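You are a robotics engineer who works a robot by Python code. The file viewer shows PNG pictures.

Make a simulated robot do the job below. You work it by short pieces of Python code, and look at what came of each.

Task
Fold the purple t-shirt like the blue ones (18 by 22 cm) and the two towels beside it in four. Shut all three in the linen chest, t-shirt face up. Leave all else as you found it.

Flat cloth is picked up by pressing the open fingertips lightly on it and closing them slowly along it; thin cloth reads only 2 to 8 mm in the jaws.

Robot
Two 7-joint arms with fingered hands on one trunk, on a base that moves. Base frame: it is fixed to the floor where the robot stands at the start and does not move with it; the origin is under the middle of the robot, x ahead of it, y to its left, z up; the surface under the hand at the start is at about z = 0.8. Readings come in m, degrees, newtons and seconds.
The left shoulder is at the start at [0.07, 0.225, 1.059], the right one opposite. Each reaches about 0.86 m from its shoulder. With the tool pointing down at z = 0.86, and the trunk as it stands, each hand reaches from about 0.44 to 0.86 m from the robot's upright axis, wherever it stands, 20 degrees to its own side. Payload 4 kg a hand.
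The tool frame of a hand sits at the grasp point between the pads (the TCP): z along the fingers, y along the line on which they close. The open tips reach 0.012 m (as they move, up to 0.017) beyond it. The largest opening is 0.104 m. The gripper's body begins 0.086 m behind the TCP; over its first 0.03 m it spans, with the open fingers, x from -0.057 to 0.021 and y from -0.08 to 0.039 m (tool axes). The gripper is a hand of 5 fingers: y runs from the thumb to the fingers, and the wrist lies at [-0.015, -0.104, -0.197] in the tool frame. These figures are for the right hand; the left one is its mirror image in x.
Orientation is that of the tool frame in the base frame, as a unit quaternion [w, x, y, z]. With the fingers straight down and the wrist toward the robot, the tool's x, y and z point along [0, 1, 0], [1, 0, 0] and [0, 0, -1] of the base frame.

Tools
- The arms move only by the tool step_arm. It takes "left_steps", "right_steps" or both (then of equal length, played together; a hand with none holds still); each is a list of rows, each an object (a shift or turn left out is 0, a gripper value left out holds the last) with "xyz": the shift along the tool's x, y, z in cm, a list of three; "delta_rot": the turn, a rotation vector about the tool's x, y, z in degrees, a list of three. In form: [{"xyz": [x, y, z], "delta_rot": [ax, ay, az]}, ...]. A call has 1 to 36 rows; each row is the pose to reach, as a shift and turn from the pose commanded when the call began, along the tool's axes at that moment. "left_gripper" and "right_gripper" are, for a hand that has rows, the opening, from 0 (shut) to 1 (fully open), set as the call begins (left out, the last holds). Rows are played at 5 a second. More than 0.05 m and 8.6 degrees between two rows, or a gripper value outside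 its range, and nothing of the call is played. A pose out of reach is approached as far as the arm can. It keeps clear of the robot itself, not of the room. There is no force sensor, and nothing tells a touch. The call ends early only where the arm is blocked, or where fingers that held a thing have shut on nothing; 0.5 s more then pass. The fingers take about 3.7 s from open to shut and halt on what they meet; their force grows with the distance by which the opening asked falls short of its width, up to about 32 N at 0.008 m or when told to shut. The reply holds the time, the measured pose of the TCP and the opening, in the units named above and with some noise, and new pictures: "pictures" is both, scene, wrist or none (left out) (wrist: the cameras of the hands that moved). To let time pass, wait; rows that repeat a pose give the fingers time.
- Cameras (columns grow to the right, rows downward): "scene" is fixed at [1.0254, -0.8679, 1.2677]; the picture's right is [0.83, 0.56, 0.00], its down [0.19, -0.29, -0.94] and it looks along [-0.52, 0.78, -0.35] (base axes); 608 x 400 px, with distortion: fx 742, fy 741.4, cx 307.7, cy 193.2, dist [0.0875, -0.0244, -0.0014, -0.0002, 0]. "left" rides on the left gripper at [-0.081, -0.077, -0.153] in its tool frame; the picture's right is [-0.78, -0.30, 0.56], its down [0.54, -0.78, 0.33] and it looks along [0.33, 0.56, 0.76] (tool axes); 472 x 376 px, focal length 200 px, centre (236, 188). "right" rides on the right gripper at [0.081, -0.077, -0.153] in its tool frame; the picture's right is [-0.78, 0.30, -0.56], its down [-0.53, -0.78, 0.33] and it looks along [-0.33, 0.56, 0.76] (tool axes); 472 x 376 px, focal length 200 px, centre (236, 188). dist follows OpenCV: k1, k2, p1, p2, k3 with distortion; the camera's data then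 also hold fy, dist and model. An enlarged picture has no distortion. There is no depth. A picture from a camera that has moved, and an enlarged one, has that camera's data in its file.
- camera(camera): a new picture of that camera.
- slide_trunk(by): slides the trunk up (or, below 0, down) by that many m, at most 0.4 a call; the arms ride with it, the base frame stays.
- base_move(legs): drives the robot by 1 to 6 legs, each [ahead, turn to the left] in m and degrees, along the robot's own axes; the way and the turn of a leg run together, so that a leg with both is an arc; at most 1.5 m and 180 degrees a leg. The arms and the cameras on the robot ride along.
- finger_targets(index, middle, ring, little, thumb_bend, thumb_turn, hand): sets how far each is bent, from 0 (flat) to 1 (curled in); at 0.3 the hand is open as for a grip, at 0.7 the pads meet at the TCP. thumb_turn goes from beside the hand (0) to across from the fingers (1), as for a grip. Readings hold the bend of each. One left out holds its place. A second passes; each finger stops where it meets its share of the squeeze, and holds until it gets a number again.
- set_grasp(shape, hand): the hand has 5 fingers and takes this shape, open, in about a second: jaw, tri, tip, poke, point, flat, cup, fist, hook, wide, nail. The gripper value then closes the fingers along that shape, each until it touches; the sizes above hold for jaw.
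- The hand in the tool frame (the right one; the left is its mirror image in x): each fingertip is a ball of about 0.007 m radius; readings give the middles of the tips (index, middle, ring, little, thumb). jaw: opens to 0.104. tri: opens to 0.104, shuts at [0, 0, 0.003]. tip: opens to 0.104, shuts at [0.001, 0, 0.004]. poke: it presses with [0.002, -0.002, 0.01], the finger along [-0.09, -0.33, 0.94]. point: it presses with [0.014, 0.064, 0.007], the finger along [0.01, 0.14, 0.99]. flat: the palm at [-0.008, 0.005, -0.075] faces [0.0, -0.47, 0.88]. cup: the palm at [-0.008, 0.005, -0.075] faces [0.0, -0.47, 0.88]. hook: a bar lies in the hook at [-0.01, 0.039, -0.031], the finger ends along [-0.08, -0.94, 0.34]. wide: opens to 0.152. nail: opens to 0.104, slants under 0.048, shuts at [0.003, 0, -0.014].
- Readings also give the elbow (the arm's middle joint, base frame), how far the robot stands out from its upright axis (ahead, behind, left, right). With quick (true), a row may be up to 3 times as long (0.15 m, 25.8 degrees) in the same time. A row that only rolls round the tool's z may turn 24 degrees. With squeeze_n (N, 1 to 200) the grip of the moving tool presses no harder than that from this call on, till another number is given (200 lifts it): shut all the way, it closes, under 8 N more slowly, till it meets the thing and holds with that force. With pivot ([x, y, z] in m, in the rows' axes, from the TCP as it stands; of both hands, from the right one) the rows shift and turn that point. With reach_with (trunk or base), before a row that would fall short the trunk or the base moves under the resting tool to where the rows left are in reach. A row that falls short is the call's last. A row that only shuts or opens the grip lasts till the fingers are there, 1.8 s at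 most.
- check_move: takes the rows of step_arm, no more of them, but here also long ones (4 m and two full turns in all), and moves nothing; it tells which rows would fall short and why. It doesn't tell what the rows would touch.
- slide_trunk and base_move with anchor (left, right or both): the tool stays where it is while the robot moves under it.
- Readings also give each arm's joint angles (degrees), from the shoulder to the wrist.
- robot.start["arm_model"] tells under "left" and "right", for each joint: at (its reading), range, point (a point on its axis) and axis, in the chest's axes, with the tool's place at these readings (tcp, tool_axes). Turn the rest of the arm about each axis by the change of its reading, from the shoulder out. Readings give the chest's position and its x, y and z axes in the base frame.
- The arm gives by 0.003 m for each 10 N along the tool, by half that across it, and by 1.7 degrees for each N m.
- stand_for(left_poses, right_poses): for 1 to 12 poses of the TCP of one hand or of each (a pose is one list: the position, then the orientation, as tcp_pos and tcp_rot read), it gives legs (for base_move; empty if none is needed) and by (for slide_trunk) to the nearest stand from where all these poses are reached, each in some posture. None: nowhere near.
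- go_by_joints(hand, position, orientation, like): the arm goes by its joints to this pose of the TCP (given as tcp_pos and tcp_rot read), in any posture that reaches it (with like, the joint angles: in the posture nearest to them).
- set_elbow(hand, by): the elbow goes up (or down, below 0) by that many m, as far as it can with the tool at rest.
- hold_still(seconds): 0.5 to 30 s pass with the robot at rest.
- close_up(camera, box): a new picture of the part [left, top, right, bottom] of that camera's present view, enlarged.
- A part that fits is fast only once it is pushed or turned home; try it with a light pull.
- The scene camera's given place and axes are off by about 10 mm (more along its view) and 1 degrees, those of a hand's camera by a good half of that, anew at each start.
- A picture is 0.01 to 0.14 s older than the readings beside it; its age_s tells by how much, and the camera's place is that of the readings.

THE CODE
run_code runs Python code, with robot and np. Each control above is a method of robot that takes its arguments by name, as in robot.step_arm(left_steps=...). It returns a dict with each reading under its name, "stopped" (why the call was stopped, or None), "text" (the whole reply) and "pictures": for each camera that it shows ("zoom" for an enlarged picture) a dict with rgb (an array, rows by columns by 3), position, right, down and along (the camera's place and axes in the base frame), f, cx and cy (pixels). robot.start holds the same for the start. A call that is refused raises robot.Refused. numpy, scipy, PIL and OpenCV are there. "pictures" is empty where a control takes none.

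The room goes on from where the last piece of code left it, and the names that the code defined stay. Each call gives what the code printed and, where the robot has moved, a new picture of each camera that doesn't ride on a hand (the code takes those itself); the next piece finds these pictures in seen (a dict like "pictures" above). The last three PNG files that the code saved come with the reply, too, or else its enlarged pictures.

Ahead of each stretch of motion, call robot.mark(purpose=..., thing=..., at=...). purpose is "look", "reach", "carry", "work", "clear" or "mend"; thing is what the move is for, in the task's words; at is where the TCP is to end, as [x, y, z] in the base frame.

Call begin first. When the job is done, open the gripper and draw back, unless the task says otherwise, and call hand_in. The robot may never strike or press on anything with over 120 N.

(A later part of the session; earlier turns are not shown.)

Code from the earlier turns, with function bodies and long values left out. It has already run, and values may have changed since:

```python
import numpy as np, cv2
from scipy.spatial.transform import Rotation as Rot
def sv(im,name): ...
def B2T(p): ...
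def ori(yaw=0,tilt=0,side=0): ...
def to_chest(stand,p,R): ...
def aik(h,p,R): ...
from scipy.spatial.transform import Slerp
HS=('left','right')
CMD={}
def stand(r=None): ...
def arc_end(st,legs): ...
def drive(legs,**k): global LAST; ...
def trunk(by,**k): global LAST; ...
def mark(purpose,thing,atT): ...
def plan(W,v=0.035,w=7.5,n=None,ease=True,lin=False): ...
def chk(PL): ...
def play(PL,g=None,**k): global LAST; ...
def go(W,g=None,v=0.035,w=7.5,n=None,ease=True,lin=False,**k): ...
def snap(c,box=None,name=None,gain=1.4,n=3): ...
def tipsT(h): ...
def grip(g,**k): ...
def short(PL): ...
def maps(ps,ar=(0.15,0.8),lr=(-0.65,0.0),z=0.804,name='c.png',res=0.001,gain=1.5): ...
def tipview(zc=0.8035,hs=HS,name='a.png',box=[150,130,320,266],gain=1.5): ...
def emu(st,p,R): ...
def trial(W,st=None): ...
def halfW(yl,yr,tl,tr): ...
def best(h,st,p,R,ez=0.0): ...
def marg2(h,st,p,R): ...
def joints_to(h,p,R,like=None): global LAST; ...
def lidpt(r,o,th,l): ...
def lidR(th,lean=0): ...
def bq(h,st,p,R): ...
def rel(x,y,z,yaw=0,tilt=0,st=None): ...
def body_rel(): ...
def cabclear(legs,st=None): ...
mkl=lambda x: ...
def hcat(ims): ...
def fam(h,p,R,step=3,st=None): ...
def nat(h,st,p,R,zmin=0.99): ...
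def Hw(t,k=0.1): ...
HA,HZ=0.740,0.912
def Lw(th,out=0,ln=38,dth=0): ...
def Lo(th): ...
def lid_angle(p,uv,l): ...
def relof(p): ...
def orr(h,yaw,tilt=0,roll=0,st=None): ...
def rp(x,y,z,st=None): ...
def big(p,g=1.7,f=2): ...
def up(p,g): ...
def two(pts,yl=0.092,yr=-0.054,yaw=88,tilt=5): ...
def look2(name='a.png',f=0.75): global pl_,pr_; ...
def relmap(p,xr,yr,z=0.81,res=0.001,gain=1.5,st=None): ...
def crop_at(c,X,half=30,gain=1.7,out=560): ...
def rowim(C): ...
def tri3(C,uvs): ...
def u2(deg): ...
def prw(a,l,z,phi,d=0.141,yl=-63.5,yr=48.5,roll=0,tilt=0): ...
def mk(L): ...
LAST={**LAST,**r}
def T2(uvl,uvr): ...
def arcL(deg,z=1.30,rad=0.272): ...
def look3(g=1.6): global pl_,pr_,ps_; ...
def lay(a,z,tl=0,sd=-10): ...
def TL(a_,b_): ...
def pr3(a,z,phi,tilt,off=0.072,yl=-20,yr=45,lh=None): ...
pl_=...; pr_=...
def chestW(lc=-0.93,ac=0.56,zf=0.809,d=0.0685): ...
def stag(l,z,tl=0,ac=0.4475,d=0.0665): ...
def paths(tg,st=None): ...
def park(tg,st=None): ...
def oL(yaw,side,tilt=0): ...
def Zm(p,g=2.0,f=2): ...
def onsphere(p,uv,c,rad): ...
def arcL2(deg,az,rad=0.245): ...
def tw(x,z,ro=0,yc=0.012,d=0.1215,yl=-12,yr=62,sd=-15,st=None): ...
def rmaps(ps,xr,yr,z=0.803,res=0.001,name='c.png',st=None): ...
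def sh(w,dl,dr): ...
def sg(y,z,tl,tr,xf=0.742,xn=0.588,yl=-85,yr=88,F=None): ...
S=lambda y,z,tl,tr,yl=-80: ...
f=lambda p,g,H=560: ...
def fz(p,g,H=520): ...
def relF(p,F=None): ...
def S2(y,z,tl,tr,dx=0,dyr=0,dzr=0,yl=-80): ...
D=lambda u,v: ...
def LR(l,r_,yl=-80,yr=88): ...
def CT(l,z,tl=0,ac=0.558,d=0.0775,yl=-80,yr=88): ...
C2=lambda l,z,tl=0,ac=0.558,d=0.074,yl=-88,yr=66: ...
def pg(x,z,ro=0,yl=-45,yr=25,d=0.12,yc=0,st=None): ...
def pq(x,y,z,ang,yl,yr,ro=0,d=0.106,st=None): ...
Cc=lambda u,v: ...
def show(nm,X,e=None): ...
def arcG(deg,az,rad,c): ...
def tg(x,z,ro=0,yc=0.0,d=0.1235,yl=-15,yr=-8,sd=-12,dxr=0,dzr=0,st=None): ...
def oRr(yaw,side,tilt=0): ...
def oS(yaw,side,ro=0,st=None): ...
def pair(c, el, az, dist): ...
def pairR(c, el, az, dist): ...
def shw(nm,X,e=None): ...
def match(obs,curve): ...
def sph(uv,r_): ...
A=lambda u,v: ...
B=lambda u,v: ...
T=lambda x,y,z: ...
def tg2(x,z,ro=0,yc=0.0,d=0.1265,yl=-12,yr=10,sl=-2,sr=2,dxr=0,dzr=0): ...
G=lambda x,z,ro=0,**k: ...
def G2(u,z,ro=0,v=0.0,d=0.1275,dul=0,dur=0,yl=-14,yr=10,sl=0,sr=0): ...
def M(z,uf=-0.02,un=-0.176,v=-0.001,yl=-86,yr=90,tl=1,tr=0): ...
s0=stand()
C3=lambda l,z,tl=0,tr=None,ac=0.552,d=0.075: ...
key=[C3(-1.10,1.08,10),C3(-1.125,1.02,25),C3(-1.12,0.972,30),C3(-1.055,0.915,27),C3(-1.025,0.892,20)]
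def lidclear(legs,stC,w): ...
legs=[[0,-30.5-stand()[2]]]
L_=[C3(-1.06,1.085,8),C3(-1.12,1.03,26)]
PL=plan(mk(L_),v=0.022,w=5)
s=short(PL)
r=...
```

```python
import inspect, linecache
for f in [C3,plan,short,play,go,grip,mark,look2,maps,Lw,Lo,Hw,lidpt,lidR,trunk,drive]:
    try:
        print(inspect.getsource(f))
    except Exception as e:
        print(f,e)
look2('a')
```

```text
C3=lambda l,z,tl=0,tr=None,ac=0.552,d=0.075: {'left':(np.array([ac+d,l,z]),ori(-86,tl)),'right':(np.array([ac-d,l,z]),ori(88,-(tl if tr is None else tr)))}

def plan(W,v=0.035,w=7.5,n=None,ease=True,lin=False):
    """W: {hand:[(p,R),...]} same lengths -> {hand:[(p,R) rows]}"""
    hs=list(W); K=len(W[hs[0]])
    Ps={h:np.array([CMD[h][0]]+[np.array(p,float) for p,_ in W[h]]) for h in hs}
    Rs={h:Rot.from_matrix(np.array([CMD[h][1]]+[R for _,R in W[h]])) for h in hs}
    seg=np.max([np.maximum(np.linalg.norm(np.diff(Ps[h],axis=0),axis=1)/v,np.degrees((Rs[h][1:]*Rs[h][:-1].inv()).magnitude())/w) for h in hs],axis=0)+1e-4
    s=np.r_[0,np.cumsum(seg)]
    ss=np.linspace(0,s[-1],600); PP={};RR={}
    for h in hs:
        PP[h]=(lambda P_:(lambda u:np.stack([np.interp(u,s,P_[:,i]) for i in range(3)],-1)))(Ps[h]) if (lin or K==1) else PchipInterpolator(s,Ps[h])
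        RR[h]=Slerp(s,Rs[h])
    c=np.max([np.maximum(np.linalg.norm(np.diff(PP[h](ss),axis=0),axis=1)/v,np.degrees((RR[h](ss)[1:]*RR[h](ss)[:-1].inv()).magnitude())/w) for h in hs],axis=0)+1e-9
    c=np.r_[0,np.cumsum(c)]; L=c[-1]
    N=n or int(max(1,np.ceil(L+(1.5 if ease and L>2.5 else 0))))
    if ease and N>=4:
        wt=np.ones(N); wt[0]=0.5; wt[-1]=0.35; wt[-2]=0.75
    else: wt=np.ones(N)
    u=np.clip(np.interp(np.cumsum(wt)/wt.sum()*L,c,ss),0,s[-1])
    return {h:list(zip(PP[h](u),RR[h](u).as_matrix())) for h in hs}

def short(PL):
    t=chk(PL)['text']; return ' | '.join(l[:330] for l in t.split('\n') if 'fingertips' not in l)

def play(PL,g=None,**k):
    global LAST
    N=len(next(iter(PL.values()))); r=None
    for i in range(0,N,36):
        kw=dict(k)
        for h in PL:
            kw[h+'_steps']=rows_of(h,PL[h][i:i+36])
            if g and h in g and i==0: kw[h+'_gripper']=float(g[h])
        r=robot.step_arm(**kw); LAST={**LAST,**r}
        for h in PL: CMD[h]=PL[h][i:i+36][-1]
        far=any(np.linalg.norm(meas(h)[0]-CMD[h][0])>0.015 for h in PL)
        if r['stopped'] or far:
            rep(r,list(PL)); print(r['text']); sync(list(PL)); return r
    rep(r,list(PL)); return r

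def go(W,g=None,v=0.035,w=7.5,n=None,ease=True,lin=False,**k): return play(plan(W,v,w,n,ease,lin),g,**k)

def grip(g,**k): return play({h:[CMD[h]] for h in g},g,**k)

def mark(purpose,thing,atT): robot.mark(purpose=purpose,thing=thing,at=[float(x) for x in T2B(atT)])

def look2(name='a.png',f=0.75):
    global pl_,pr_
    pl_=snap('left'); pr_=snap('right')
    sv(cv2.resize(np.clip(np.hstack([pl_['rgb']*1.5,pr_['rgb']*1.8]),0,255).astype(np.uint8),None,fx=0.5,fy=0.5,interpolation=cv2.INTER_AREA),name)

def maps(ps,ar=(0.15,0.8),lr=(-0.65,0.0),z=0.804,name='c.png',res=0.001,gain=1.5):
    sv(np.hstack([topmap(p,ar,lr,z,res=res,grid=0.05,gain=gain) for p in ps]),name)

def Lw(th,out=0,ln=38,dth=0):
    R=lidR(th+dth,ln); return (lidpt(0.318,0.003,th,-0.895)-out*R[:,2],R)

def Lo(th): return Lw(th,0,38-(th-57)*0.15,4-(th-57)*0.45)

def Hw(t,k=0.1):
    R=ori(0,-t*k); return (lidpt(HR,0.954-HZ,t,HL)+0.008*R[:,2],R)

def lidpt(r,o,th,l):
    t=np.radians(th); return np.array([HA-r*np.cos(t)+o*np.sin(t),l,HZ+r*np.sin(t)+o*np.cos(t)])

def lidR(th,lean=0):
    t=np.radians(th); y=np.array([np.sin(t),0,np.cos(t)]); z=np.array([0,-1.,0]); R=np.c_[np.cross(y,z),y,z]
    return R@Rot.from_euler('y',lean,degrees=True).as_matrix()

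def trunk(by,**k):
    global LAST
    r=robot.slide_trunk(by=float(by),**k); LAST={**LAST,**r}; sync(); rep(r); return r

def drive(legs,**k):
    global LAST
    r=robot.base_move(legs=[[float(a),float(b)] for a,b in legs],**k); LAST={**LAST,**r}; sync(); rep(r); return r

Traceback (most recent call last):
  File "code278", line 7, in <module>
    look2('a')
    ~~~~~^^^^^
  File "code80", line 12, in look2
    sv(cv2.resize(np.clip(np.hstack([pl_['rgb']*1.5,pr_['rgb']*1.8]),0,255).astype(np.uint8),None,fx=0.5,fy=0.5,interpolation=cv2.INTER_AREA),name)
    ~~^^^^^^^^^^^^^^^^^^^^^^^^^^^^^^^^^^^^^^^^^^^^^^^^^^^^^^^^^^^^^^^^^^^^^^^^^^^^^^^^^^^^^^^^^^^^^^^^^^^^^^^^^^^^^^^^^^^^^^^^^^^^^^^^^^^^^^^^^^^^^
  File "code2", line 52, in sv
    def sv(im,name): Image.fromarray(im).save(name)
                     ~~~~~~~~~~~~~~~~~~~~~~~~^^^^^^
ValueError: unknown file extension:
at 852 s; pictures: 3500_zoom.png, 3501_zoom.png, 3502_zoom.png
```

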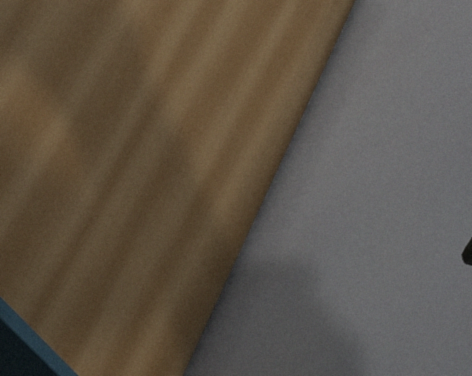

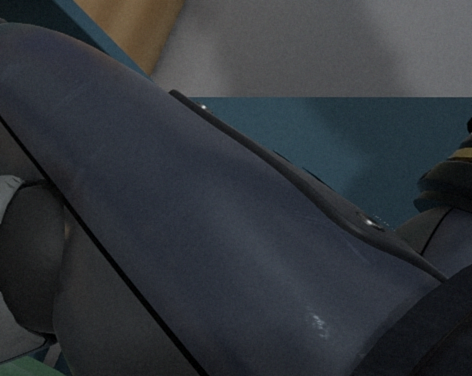

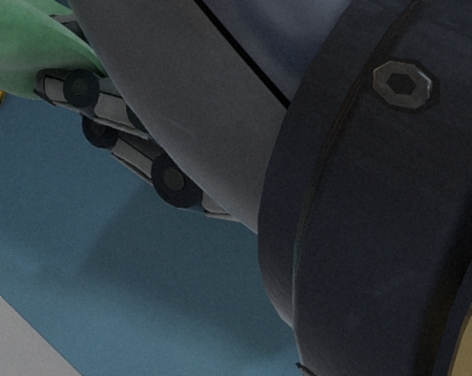

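```python
look2('a.png')
print(stand())
```

```text
(np.float64(-0.03479956456996999), np.float64(-0.7659314853860889), np.float64(-30.326711172946382), np.float64(1.1393999999999997))
at 852 s; pictures: a.png
```

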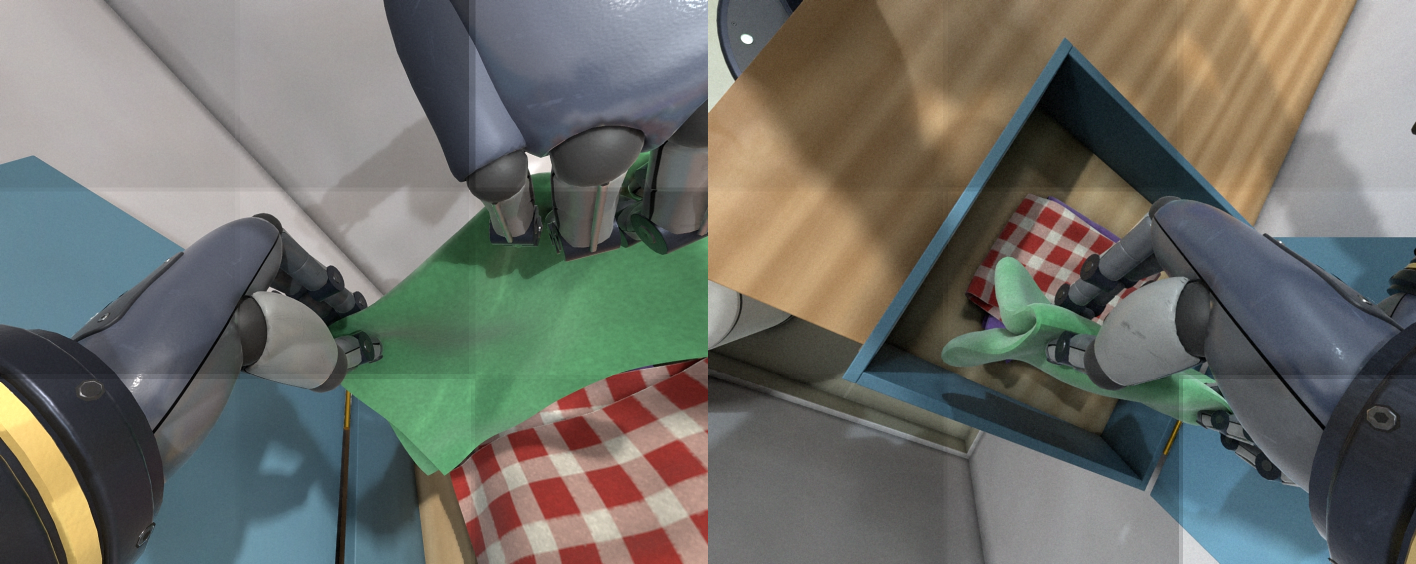

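```python
mark('carry','towels',C3(-1.025,0.892,20)['right'][0])
PL=plan(mk([C3(-1.142,0.99,29),C3(-1.14,0.966,30),C3(-1.085,0.952,30)]),v=0.018)
s=short(PL); print(s)
if s.startswith('every'):
    play(PL); look2('a.png')
```

```text
every row is in reach
t=854.0 stopped: None stand [ -0.035  -0.766 -30.327   1.139]
   left [ 0.6269 -1.0852  0.9522] err mm [-0.1 -0.2  0.2] deg 0.4 w 0.0 q [ 76  29 -76  61 120 -33 -49]
   right [ 0.4774 -1.0853  0.9522] err mm [ 0.4 -0.3  0.2] deg 0.3 w 0.0 q [ 97   4 -96  55 106 -86 -68]
at 854 s; pictures: scene, a.png
```

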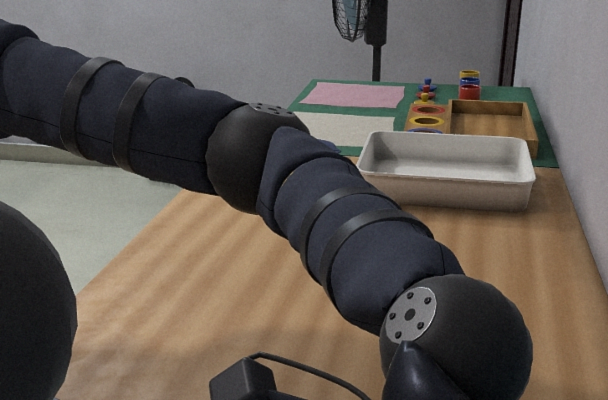

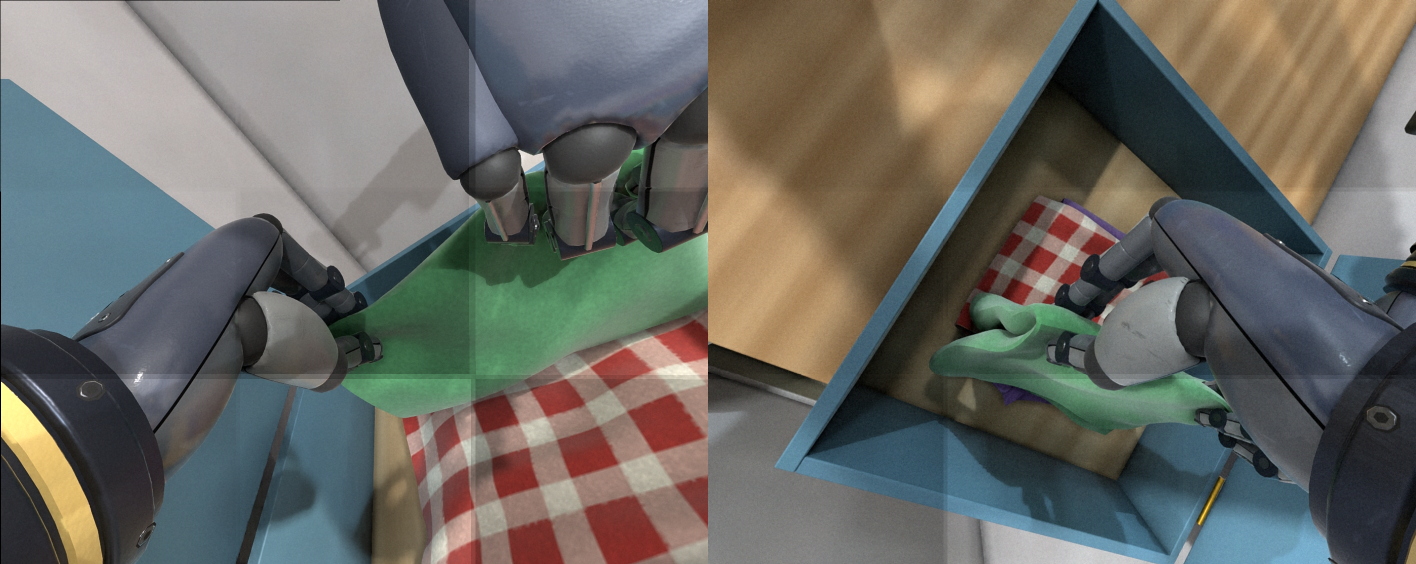

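```python
PL=plan(mk([C3(-1.05,0.925,27),C3(-1.018,0.892,20)]),v=0.018)
s=short(PL); print(s)
if s.startswith('every'):
    play(PL); look2('a.png'); maps([pl_,pr_],ar=(0.38,0.75),lr=(-1.25,-0.88),z=0.86,res=0.0006)
```

```text
every row is in reach
t=856.2 stopped: None stand [ -0.035  -0.766 -30.327   1.14 ]
   left [ 0.6267 -1.0182  0.8925] err mm [-0.3 -0.2  0.5] deg 0.3 w 0.0 q [ 76  36 -82  66 116 -36 -45]
   right [ 0.4767 -1.0181  0.8921] err mm [-0.3 -0.1  0.1] deg 0.2 w 0.0 q [ 90   2 -95  57 108 -78 -66]
at 856 s; pictures: scene, a.png, c.png
```

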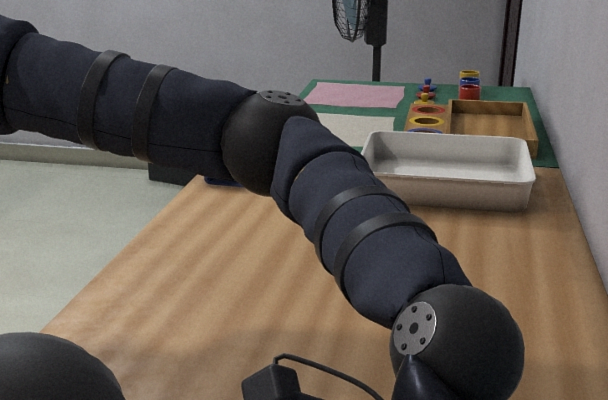

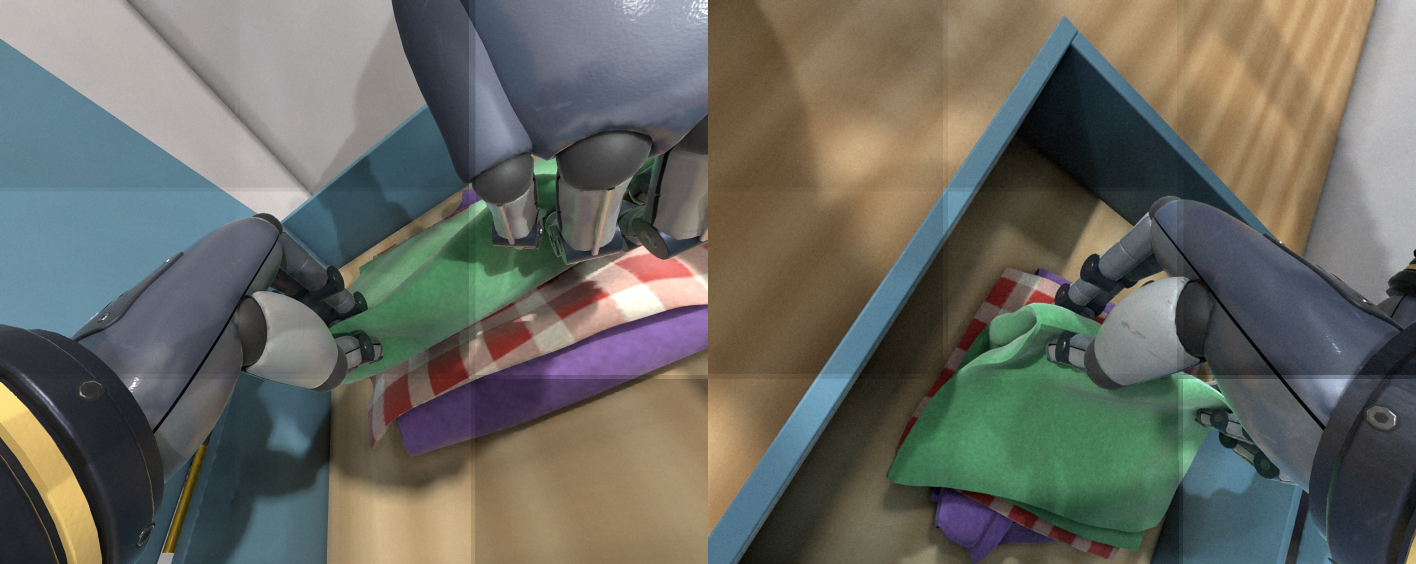

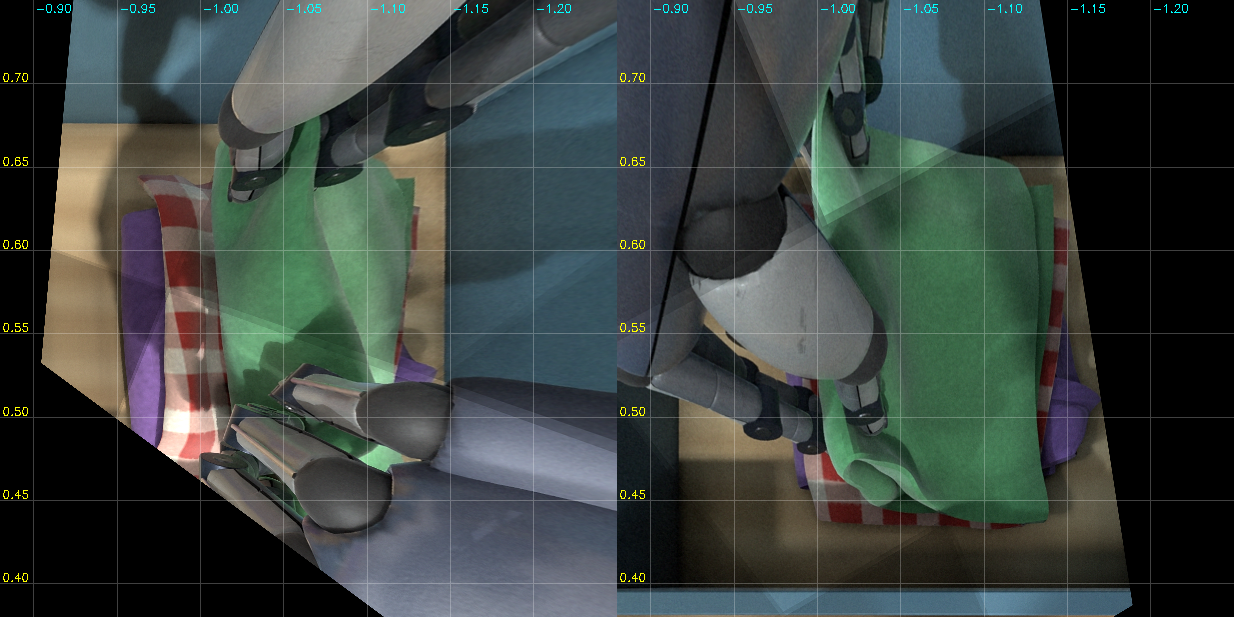

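```python
mark('clear','towels',C3(-1.0,1.0,20)['right'][0])
P1=plan(mk([C3(-1.008,0.885,20)]),n=6,ease=False)
sv0=dict(CMD)
for h in HS: CMD[h]=P1[h][-1]
P2=plan(mk([C3(-0.985,0.889,19),C3(-0.975,0.92,19),C3(-1.0,1.0,20)]),v=0.016)
for h in HS: CMD[h]=sv0[h]
PL={h:P1[h]+P2[h] for h in HS}
s=short(PL); print(s)
if s.startswith('every'):
    play(PL,{'left':0.28,'right':0.28}); look2('a.png'); maps([pl_,pr_],ar=(0.38,0.75),lr=(-1.25,-0.88),z=0.86,res=0.0006)
```

```text
every row is in reach
t=860.1 stopped: None stand [ -0.035  -0.766 -30.326   1.14 ]
   left [ 0.6271 -1.      1.0005] err mm [ 0.1 -0.   0.5] deg 0.4 w 0.0312 q [ 87  40 -83  72 116 -44 -36]
   right [ 0.4768 -1.0002  0.9995] err mm [-0.2 -0.2 -0.5] deg 0.2 w 0.03 q [ 99   0 -90  56 112 -87 -63]
at 860 s; pictures: scene, a.png, c.png
```

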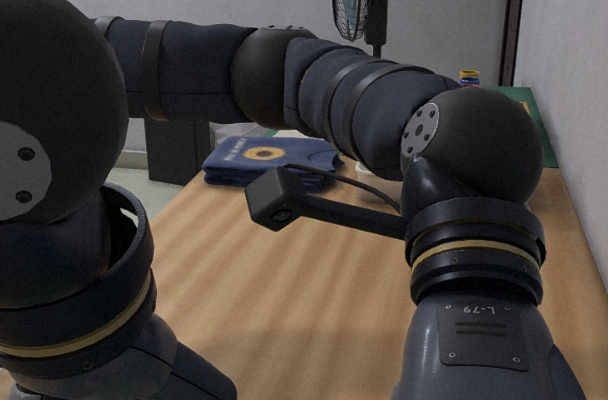

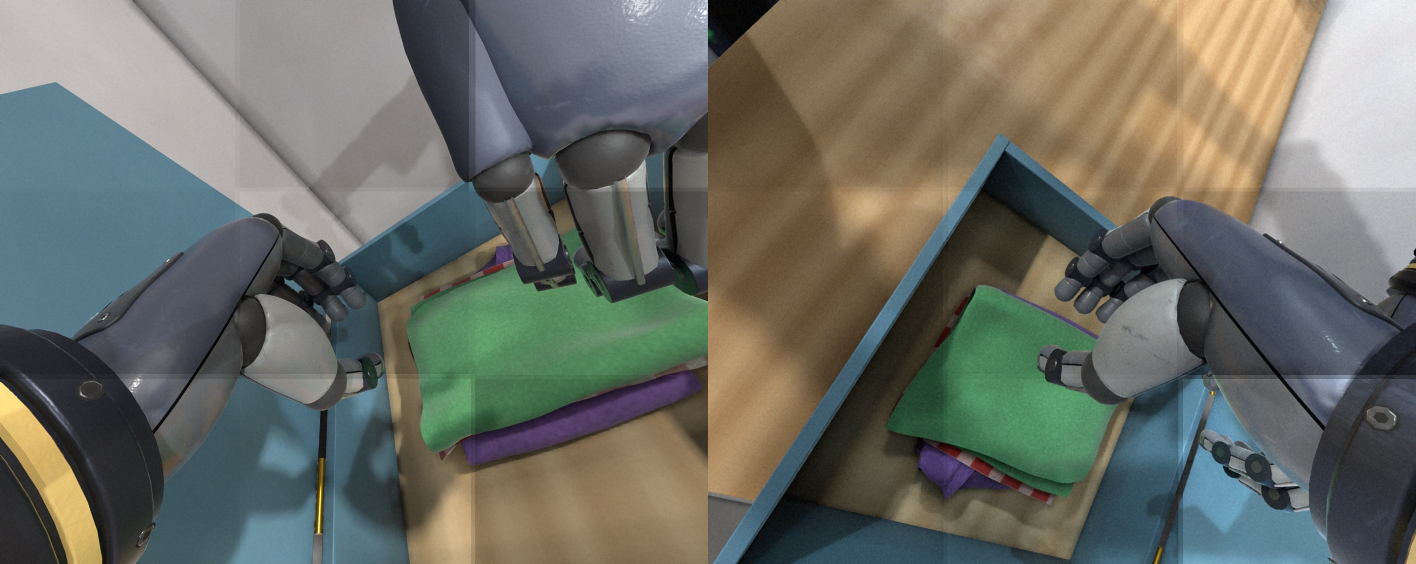

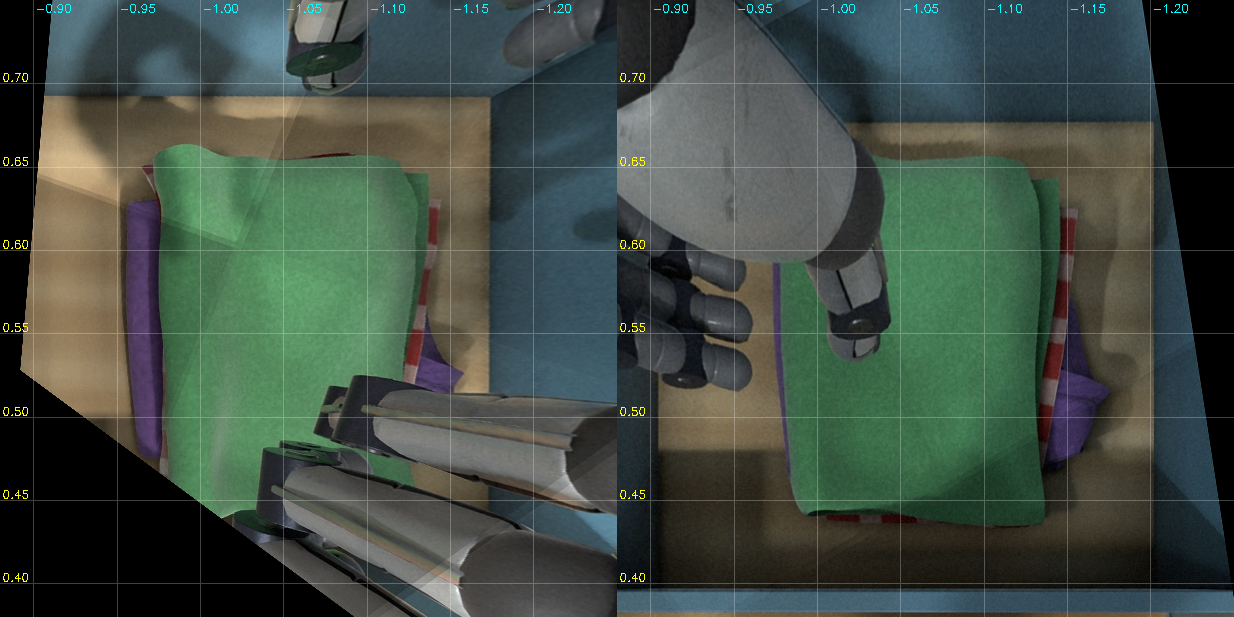

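```python
zr=snap('right',[105,230,275,350]); zl=snap('left',[260,150,460,320])
sv(np.hstack([fz(zl,1.6,600),fz(zr,2.3,600)]),'a.png')
maps([pl_,pr_],ar=(0.38,0.75),lr=(-1.25,-0.88),z=0.82,res=0.0006)
print('corner far +l', TL((436,452),(1110,400)))
print('corner far -l', TL((412,315),(1075,480)))
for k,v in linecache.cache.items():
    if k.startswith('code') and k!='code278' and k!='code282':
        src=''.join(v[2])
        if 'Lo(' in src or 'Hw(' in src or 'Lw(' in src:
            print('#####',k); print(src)
```

```text
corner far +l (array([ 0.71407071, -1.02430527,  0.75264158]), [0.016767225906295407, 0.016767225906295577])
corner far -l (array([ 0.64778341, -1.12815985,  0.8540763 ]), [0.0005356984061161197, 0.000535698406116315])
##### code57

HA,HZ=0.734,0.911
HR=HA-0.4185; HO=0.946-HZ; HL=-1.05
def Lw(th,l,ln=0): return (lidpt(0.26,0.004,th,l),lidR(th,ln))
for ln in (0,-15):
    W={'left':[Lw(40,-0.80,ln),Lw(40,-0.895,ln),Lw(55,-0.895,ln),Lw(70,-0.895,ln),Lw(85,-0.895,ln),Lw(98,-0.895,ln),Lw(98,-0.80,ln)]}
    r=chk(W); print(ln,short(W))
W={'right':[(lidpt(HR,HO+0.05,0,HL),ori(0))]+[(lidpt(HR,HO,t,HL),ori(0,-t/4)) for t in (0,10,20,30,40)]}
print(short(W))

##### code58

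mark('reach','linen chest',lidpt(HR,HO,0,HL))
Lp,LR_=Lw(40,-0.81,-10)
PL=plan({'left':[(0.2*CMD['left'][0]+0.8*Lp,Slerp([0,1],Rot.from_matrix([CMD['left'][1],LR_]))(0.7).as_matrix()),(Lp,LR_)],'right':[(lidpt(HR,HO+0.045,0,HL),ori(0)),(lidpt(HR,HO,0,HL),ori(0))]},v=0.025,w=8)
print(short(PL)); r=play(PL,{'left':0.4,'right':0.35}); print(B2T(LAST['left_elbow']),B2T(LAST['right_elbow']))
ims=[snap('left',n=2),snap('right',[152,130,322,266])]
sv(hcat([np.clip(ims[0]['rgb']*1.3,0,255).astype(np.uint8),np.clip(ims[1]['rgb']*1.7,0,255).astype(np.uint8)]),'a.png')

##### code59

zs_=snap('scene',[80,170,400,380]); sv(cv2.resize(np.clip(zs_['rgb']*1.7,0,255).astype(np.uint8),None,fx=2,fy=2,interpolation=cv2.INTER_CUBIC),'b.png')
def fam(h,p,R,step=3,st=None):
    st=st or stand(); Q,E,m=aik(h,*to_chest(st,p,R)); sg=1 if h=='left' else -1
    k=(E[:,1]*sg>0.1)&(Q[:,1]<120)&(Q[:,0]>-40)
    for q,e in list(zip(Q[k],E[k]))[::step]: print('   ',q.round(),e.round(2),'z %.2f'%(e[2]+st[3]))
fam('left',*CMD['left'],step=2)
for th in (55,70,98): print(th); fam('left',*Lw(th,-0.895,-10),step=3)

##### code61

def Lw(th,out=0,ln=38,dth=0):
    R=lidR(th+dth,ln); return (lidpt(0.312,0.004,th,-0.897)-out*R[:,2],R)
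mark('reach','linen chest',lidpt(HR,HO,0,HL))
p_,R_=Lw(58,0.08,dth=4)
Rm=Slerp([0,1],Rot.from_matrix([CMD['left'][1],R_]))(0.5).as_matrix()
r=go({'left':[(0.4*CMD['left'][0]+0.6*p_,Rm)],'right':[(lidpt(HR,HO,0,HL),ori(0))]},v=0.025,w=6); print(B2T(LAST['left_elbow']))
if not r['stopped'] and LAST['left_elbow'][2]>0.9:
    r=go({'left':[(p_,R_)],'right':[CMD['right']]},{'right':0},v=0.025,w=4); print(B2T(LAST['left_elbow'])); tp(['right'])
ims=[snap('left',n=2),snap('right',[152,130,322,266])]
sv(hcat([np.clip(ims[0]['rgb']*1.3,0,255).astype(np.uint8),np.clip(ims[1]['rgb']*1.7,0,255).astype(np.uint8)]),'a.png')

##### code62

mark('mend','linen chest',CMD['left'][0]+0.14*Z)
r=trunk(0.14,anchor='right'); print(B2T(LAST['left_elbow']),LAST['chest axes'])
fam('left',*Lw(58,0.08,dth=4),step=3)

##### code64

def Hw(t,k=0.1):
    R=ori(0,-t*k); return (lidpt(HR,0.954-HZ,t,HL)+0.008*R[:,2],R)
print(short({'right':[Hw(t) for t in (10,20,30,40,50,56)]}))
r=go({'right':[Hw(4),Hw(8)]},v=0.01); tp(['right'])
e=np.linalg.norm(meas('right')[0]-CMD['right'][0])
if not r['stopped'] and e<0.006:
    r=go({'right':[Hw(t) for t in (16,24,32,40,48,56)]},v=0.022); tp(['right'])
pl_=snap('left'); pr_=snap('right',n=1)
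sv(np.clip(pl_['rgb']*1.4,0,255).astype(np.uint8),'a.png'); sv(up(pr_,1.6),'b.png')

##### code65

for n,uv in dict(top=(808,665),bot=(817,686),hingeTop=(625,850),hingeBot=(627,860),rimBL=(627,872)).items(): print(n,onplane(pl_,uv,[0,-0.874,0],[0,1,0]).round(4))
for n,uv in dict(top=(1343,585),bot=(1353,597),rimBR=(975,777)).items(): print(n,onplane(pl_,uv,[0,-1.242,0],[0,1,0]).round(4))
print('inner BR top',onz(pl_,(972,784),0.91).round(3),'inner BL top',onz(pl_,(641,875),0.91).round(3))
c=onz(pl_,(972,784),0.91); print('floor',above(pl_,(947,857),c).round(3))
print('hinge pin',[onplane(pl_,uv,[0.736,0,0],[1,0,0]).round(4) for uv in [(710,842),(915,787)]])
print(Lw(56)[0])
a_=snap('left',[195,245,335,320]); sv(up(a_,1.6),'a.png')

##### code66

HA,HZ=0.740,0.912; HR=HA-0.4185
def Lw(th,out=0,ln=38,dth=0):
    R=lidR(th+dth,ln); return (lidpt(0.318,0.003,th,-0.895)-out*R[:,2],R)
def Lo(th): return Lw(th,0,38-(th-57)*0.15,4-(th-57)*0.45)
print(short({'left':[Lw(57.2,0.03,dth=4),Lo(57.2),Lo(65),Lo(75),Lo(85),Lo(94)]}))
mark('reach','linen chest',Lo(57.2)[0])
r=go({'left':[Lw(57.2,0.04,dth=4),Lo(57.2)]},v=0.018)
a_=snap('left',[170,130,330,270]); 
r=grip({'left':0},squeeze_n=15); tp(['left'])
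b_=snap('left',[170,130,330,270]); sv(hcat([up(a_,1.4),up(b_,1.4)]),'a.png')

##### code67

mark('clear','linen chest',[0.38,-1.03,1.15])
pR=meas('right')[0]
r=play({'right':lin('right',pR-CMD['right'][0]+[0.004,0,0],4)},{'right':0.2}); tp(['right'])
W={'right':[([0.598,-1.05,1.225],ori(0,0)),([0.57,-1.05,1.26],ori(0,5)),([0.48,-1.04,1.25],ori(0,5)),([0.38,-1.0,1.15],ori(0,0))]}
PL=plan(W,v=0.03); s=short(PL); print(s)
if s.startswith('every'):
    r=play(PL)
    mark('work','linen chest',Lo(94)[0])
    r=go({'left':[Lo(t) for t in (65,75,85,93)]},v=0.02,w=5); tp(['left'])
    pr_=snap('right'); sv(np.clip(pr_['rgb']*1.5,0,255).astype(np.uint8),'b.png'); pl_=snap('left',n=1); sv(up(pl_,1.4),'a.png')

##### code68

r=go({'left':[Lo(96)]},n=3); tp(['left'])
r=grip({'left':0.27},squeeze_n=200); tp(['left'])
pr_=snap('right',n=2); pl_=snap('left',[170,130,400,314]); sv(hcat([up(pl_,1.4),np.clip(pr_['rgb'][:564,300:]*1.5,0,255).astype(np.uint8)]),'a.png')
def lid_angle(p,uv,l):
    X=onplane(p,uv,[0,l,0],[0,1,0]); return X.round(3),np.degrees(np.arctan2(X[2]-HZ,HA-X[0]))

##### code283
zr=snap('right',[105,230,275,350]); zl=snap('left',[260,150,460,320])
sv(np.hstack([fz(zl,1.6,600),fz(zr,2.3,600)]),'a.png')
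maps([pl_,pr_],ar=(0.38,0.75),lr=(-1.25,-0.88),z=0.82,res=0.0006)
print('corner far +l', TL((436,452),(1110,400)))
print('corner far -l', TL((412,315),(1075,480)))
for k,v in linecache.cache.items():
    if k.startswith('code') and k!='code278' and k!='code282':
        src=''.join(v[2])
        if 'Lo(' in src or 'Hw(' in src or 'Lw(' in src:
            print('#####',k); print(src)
at 860 s; pictures: a.png, c.png
```

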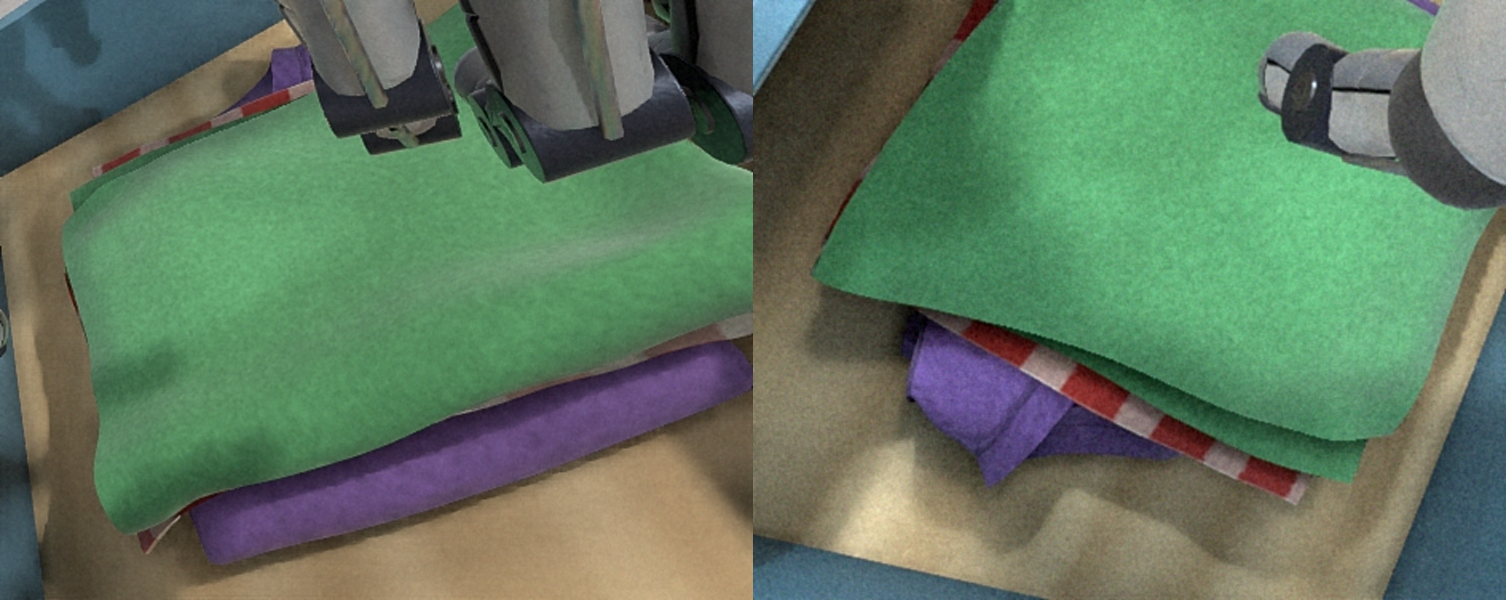

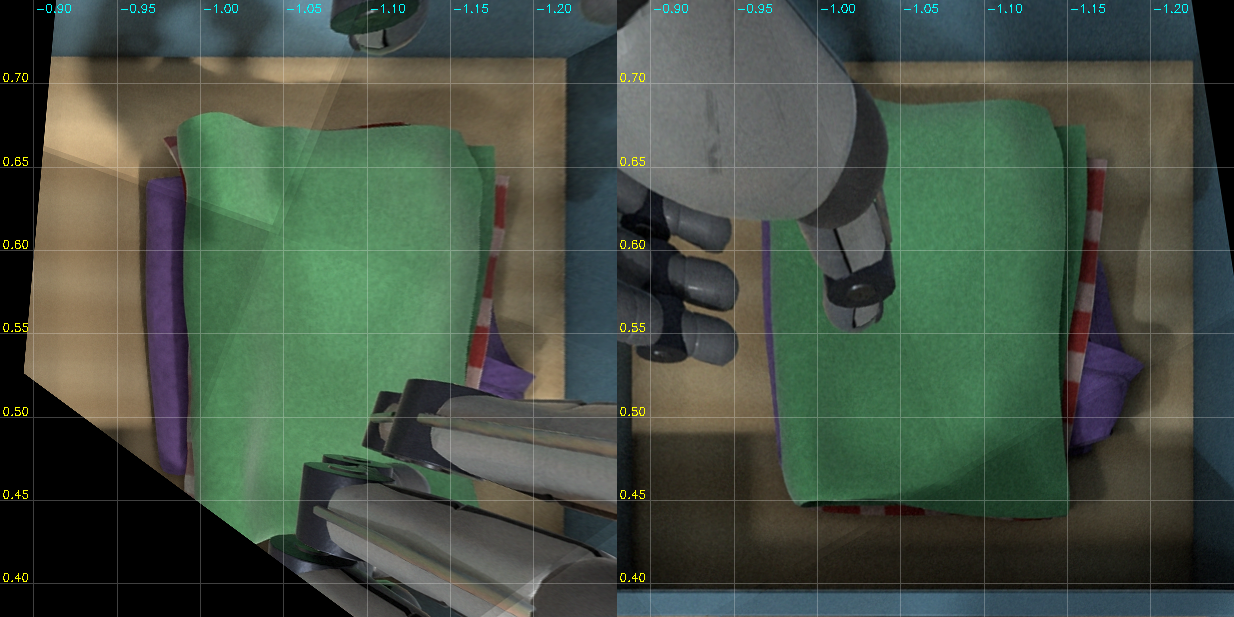

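```python
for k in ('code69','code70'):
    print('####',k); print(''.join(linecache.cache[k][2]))
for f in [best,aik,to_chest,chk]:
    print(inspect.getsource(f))
print(LAST['left_fingertips'])
print(LAST.keys())
print(B2T(LAST['left_elbow']),B2T(LAST['right_elbow']))
```

```text
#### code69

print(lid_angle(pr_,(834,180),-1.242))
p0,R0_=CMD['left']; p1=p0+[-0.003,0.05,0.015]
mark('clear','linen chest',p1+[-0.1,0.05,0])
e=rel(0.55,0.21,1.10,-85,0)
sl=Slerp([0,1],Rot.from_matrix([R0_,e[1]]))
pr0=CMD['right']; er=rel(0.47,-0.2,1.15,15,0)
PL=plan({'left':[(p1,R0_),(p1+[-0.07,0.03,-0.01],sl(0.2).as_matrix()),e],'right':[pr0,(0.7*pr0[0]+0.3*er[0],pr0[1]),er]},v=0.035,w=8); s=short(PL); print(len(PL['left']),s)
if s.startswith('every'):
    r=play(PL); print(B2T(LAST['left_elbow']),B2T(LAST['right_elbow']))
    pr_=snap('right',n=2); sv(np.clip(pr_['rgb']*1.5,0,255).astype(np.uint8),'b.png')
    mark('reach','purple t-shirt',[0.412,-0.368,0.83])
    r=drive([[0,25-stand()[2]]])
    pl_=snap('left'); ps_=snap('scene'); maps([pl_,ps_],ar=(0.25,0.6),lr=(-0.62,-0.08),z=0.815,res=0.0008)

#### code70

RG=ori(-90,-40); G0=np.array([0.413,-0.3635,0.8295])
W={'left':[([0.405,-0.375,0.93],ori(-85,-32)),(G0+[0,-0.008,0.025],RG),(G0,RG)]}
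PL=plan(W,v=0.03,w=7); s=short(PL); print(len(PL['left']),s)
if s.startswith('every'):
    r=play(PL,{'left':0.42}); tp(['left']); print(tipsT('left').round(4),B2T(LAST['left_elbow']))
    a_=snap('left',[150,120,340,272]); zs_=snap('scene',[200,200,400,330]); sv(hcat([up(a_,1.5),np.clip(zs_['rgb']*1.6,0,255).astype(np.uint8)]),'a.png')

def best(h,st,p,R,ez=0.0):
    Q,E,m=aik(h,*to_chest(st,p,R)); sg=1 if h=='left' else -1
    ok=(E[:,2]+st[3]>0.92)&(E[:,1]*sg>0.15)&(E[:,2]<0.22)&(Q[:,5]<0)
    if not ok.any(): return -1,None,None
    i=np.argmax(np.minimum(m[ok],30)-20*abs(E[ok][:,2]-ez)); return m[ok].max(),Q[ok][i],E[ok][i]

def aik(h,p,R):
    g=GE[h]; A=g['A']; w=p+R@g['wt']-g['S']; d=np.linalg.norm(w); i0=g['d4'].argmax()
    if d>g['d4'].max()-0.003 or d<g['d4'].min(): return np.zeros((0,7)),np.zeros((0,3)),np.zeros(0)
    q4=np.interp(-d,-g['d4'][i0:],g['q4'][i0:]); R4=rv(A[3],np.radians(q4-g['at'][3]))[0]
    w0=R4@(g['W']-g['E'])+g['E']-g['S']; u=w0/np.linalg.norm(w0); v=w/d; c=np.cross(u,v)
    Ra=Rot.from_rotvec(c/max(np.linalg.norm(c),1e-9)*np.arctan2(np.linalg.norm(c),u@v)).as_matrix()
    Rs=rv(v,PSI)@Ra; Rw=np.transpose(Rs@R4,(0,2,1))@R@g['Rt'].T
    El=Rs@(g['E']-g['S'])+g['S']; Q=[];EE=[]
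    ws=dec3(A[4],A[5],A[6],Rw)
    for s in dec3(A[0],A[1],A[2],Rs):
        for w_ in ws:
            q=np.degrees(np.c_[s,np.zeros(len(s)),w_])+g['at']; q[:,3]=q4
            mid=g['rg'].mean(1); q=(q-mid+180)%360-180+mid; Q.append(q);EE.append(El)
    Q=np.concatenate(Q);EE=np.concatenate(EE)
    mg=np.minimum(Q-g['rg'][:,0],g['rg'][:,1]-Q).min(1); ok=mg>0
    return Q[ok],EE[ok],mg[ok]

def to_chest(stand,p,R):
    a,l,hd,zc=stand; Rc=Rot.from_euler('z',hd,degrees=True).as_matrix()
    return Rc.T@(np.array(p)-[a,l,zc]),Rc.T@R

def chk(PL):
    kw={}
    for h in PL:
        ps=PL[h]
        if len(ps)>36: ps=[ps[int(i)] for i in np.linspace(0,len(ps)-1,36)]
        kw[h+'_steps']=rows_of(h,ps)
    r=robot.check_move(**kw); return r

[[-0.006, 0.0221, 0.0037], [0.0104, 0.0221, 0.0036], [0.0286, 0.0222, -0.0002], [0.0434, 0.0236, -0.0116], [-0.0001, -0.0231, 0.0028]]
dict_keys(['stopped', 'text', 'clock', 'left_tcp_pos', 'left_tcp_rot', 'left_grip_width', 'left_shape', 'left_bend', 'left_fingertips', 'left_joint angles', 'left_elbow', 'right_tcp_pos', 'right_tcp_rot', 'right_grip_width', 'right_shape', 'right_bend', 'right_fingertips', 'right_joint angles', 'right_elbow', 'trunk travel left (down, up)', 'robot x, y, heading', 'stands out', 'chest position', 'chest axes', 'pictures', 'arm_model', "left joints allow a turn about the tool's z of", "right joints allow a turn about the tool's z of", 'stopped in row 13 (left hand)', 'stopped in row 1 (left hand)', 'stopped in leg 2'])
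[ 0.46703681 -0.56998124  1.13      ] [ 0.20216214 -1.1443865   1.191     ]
at 860 s; pictures: none, as the robot has not moved
```

```python
st=list(stand()); st[3]=1.24
def Lq(th,out=0,dl=10,dy=0):
    p,R=Lo(th); k=np.clip((th-57)/40,0,1)
    R=R@Rot.from_euler('x',-dl*k,degrees=True).as_matrix()
    return (p-out*np.array([0,-0.95,-0.3])+dy*R[:,1],R)
HULL=np.array([[x,y,z] for x in (-0.024,0.058) for y,z in [(0.032,0.005),(0.045,-0.02),(0.05,-0.045),(0.041,-0.09),(0.039,-0.116),(-0.03,0.005),(-0.055,-0.05),(-0.08,-0.1)]])
for dl in (0,10,18):
    print('dl',dl)
    for th,out in [(97.6,0.06),(97.6,0),(85,0),(70,0),(57,0),(57,0.05),(50,0),(45,0)]:
        p,R=Lq(th,out,dl); m,q,e=best('left',st,p,R)
        print('  ',th,out,p.round(3),round(m),None if q is None else q.round(),None if e is None else round(e[2]+st[3],2),'amax %.3f'%(HULL@R.T+p)[:,0].max())
for t in (57,50,45,40,30,15,0):
    for k in (0.1,0.2,0.3):
        m,q,e=best('right',st,*Hw(t,k)); print(t,k,round(m),None if q is None else q.round(),end=' | ')
    print()
```

```text
dl 0
   97.6 0.06 [ 0.785 -0.838  1.245] 70 [ 85.  57. -67.  72.  86. -38.  59.] 1.23 amax 0.838
   97.6 0 [ 0.785 -0.895  1.227] 68 [ 90.  52. -78.  70.  82. -32.  68.] 1.24 amax 0.838
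   85 0 [ 0.715 -0.895  1.229] 51 [ 87.  60. -76.  93.  55. -34.  92.] 1.24 amax 0.769
   70 0 [ 0.634 -0.895  1.212] 29 [ 93.  67. -88. 115.  27. -40. 119.] 1.25 amax 0.689
   57 0 [ 0.569 -0.895  1.18 ] 15 [ 90.  68. -93. 129.   6. -52. 131.] 1.24 amax 0.625
   57 0.05 [ 0.569 -0.848  1.195] 12 [ 87.  78. -86. 132.  12. -46. 125.] 1.24 amax 0.625
   50 0 [ 0.538 -0.895  1.158] 9 [ 88.  67. -98. 135.  -5. -60. 135.] 1.23 amax 0.593
   45 0 [ 0.517 -0.895  1.139] 6 [  98.   64. -115.  138.  -13.  -67.  143.] 1.25 amax 0.572
dl 10
   97.6 0.06 [ 0.785 -0.838  1.245] 62 [ 88.  60. -75.  82.  61. -32.  88.] 1.24 amax 0.830
   97.6 0 [ 0.785 -0.895  1.227] 65 [ 88.  53. -77.  79.  51. -32.  97.] 1.24 amax 0.830
   85 0 [ 0.715 -0.895  1.229] 46 [ 85.  60. -76.  98.  37. -38. 109.] 1.23 amax 0.764
   70 0 [ 0.634 -0.895  1.212] 28 [ 92.  66. -89. 116.  20. -43. 125.] 1.25 amax 0.687
   57 0 [ 0.569 -0.895  1.18 ] 15 [ 90.  68. -93. 129.   6. -52. 131.] 1.24 amax 0.625
   57 0.05 [ 0.569 -0.848  1.195] 12 [ 87.  78. -86. 132.  12. -46. 125.] 1.24 amax 0.625
   50 0 [ 0.538 -0.895  1.158] 9 [ 88.  67. -98. 135.  -5. -60. 135.] 1.23 amax 0.593
   45 0 [ 0.517 -0.895  1.139] 6 [  98.   64. -115.  138.  -13.  -67.  143.] 1.25 amax 0.572
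dl 18
   97.6 0.06 [ 0.785 -0.838  1.245] 57 [ 86.  61. -75.  87.  38. -35. 109.] 1.23 amax 0.825
   97.6 0 [ 0.785 -0.895  1.227] 60 [ 92.  53. -87.  84.  30. -35. 122.] 1.25 amax 0.825
   85 0 [ 0.715 -0.895  1.229] 43 [ 93.  60. -88. 101.  23. -40. 126.] 1.25 amax 0.761
   70 0 [ 0.634 -0.895  1.212] 27 [ 92.  66. -89. 117.  15. -46. 128.] 1.24 amax 0.686
   57 0 [ 0.569 -0.895  1.18 ] 15 [ 90.  68. -93. 129.   6. -52. 131.] 1.24 amax 0.625
   57 0.05 [ 0.569 -0.848  1.195] 12 [ 87.  78. -86. 132.  12. -46. 125.] 1.24 amax 0.625
   50 0 [ 0.538 -0.895  1.158] 9 [ 88.  67. -98. 135.  -5. -60. 135.] 1.23 amax 0.593
   45 0 [ 0.517 -0.895  1.139] 6 [  98.   64. -115.  138.  -13.  -67.  143.] 1.25 amax 0.572
57 0.1 15 [105.  -9. -85.  30.  90. -73.   9.] | 57 0.2 -1 None | 57 0.3 -1 None | 
50 0.1 27 [101.   3. -82.  54.  82. -74.  22.] | 50 0.2 22 [104.  -1. -86.  45.  90. -76.  17.] | 50 0.3 16 [104.  -7. -85.  33.  91. -82.  11.] | 
45 0.1 32 [ 94.   8. -71.  65.  71. -80.  26.] | 45 0.2 29 [100.   6. -82.  59.  83. -77.  24.] | 45 0.3 25 [103.   2. -87.  52.  90. -79.  20.] | 
40 0.1 37 [ 88.  11. -66.  75.  65. -83.  29.] | 40 0.2 34 [ 92.  10. -71.  70.  71. -83.  28.] | 40 0.3 32 [ 96.   8. -77.  64.  78. -83.  26.] | 
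30 0.1 44 [ 89.  20. -78.  89.  68. -75.  39.] | 30 0.2 42 [ 90.  18. -78.  86.  70. -77.  37.] | 30 0.3 41 [ 90.  17. -78.  83.  73. -79.  35.] | 
15 0.1 42 [ 89.  28. -91. 102.  62. -64.  50.] | 15 0.2 43 [ 89.  27. -91. 101.  64. -65.  49.] | 15 0.3 45 [ 90.  26. -91.  99.  66. -66.  48.] | 
0 0.1 39 [  92.   28. -110.  105.   51.  -50.   66.] | 0 0.2 39 [  92.   28. -110.  105.   51.  -50.   66.] | 0 0.3 39 [  92.   28. -110.  105.   51.  -50.   66.] |
at 860 s; pictures: none, as the robot has not moved
```

```python
pL,RL=Lq(97.6,0.055,15)
mark('reach','linen chest',Lq(97.6,0,15)[0])
r=trunk(0.10)
sl=Slerp([0,1],Rot.from_matrix([CMD['left'][1],RL])); sr=Slerp([0,1],Rot.from_matrix([CMD['right'][1],ori(0,0)]))
W={'left':[([0.65,-0.91,1.16],sl(0.35).as_matrix()),([0.715,-0.835,1.225],sl(0.78).as_matrix()),(pL+[-0.004,0,0],RL)],
   'right':[([0.455,-1.02,1.16],sr(0.35).as_matrix()),([0.45,-1.04,1.22],sr(0.78).as_matrix()),([0.46,-1.05,1.24],ori(0,0))]}
PL=plan(W,v=0.03,w=7); s=short(PL); print(len(PL['left']),s)
def lidgap(P,th=97.6):
    t=np.radians(th); d=P-[HA,0,HZ]; r_=-d[:,0]*np.cos(t)+d[:,2]*np.sin(t); o=d[:,0]*np.sin(t)+d[:,2]*np.cos(t)
    return np.linalg.norm(np.c_[np.maximum(0,np.maximum(-r_,r_-0.355)),np.maximum(0,np.maximum(-0.003-o,o-0.012)),np.maximum(0,P[:,1]+0.874)],axis=1).min()
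print([ (round(lidgap(HULL@R.T+p),3),round((HULL@R.T+p)[:,0].max(),3)) for p,R in PL['left']])
if s.startswith('every') and min(lidgap(HULL@R.T+p) for p,R in PL['left'])>0.005:
    play(PL); print(B2T(LAST['left_elbow']),B2T(LAST['right_elbow'])); look2('a.png')
```

```text
t=862.0 stopped: None stand [ -0.034  -0.766 -30.327   1.239]
   left [ 0.6275 -1.0001  1.0988] err mm [0. 0. 0.] deg 0.0 w 0.0312 q [ 88  40 -84  72 116 -43 -36]
   right [ 0.4774 -1.0006  1.0992] err mm [0. 0. 0.] deg 0.0 w 0.03 q [ 99   0 -90  55 113 -87 -63]
16 every row is in reach
[(np.float64(0.073), np.float64(0.691)), (np.float64(0.069), np.float64(0.699)), (np.float64(0.064), np.float64(0.706)), (np.float64(0.059), np.float64(0.714)), (np.float64(0.053), np.float64(0.721)), (np.float64(0.047), np.float64(0.728)), (np.float64(0.041), np.float64(0.735)), (np.float64(0.042), np.float64(0.743)), (np.float64(0.047), np.float64(0.75)), (np.float64(0.056), np.float64(0.758)), (np.float64(0.061), np.float64(0.767)), (np.float64(0.048), np.float64(0.776)), (np.float64(0.033), np.float64(0.788)), (np.float64(0.023), np.float64(0.804)), (np.float64(0.023), np.float64(0.817)), (np.float64(0.025), np.float64(0.823))]
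t=865.7 stopped: None stand [ -0.035  -0.766 -30.326   1.239]
   left [ 0.7807 -0.8425  1.2441] err mm [-0.4  0.3  0.8] deg 0.6 w 0.0312 q [ 94  61 -85  86  45 -31 108]
   right [ 0.4594 -1.0494  1.2406] err mm [-0.6  0.6  0.6] deg 0.2 w 0.03 q [120  22 -96  87  96 -66  38]
[ 0.43166739 -0.45373149  1.252     ] [ 0.09193414 -1.22550239  1.394     ]
at 866 s; pictures: scene, a.png
```

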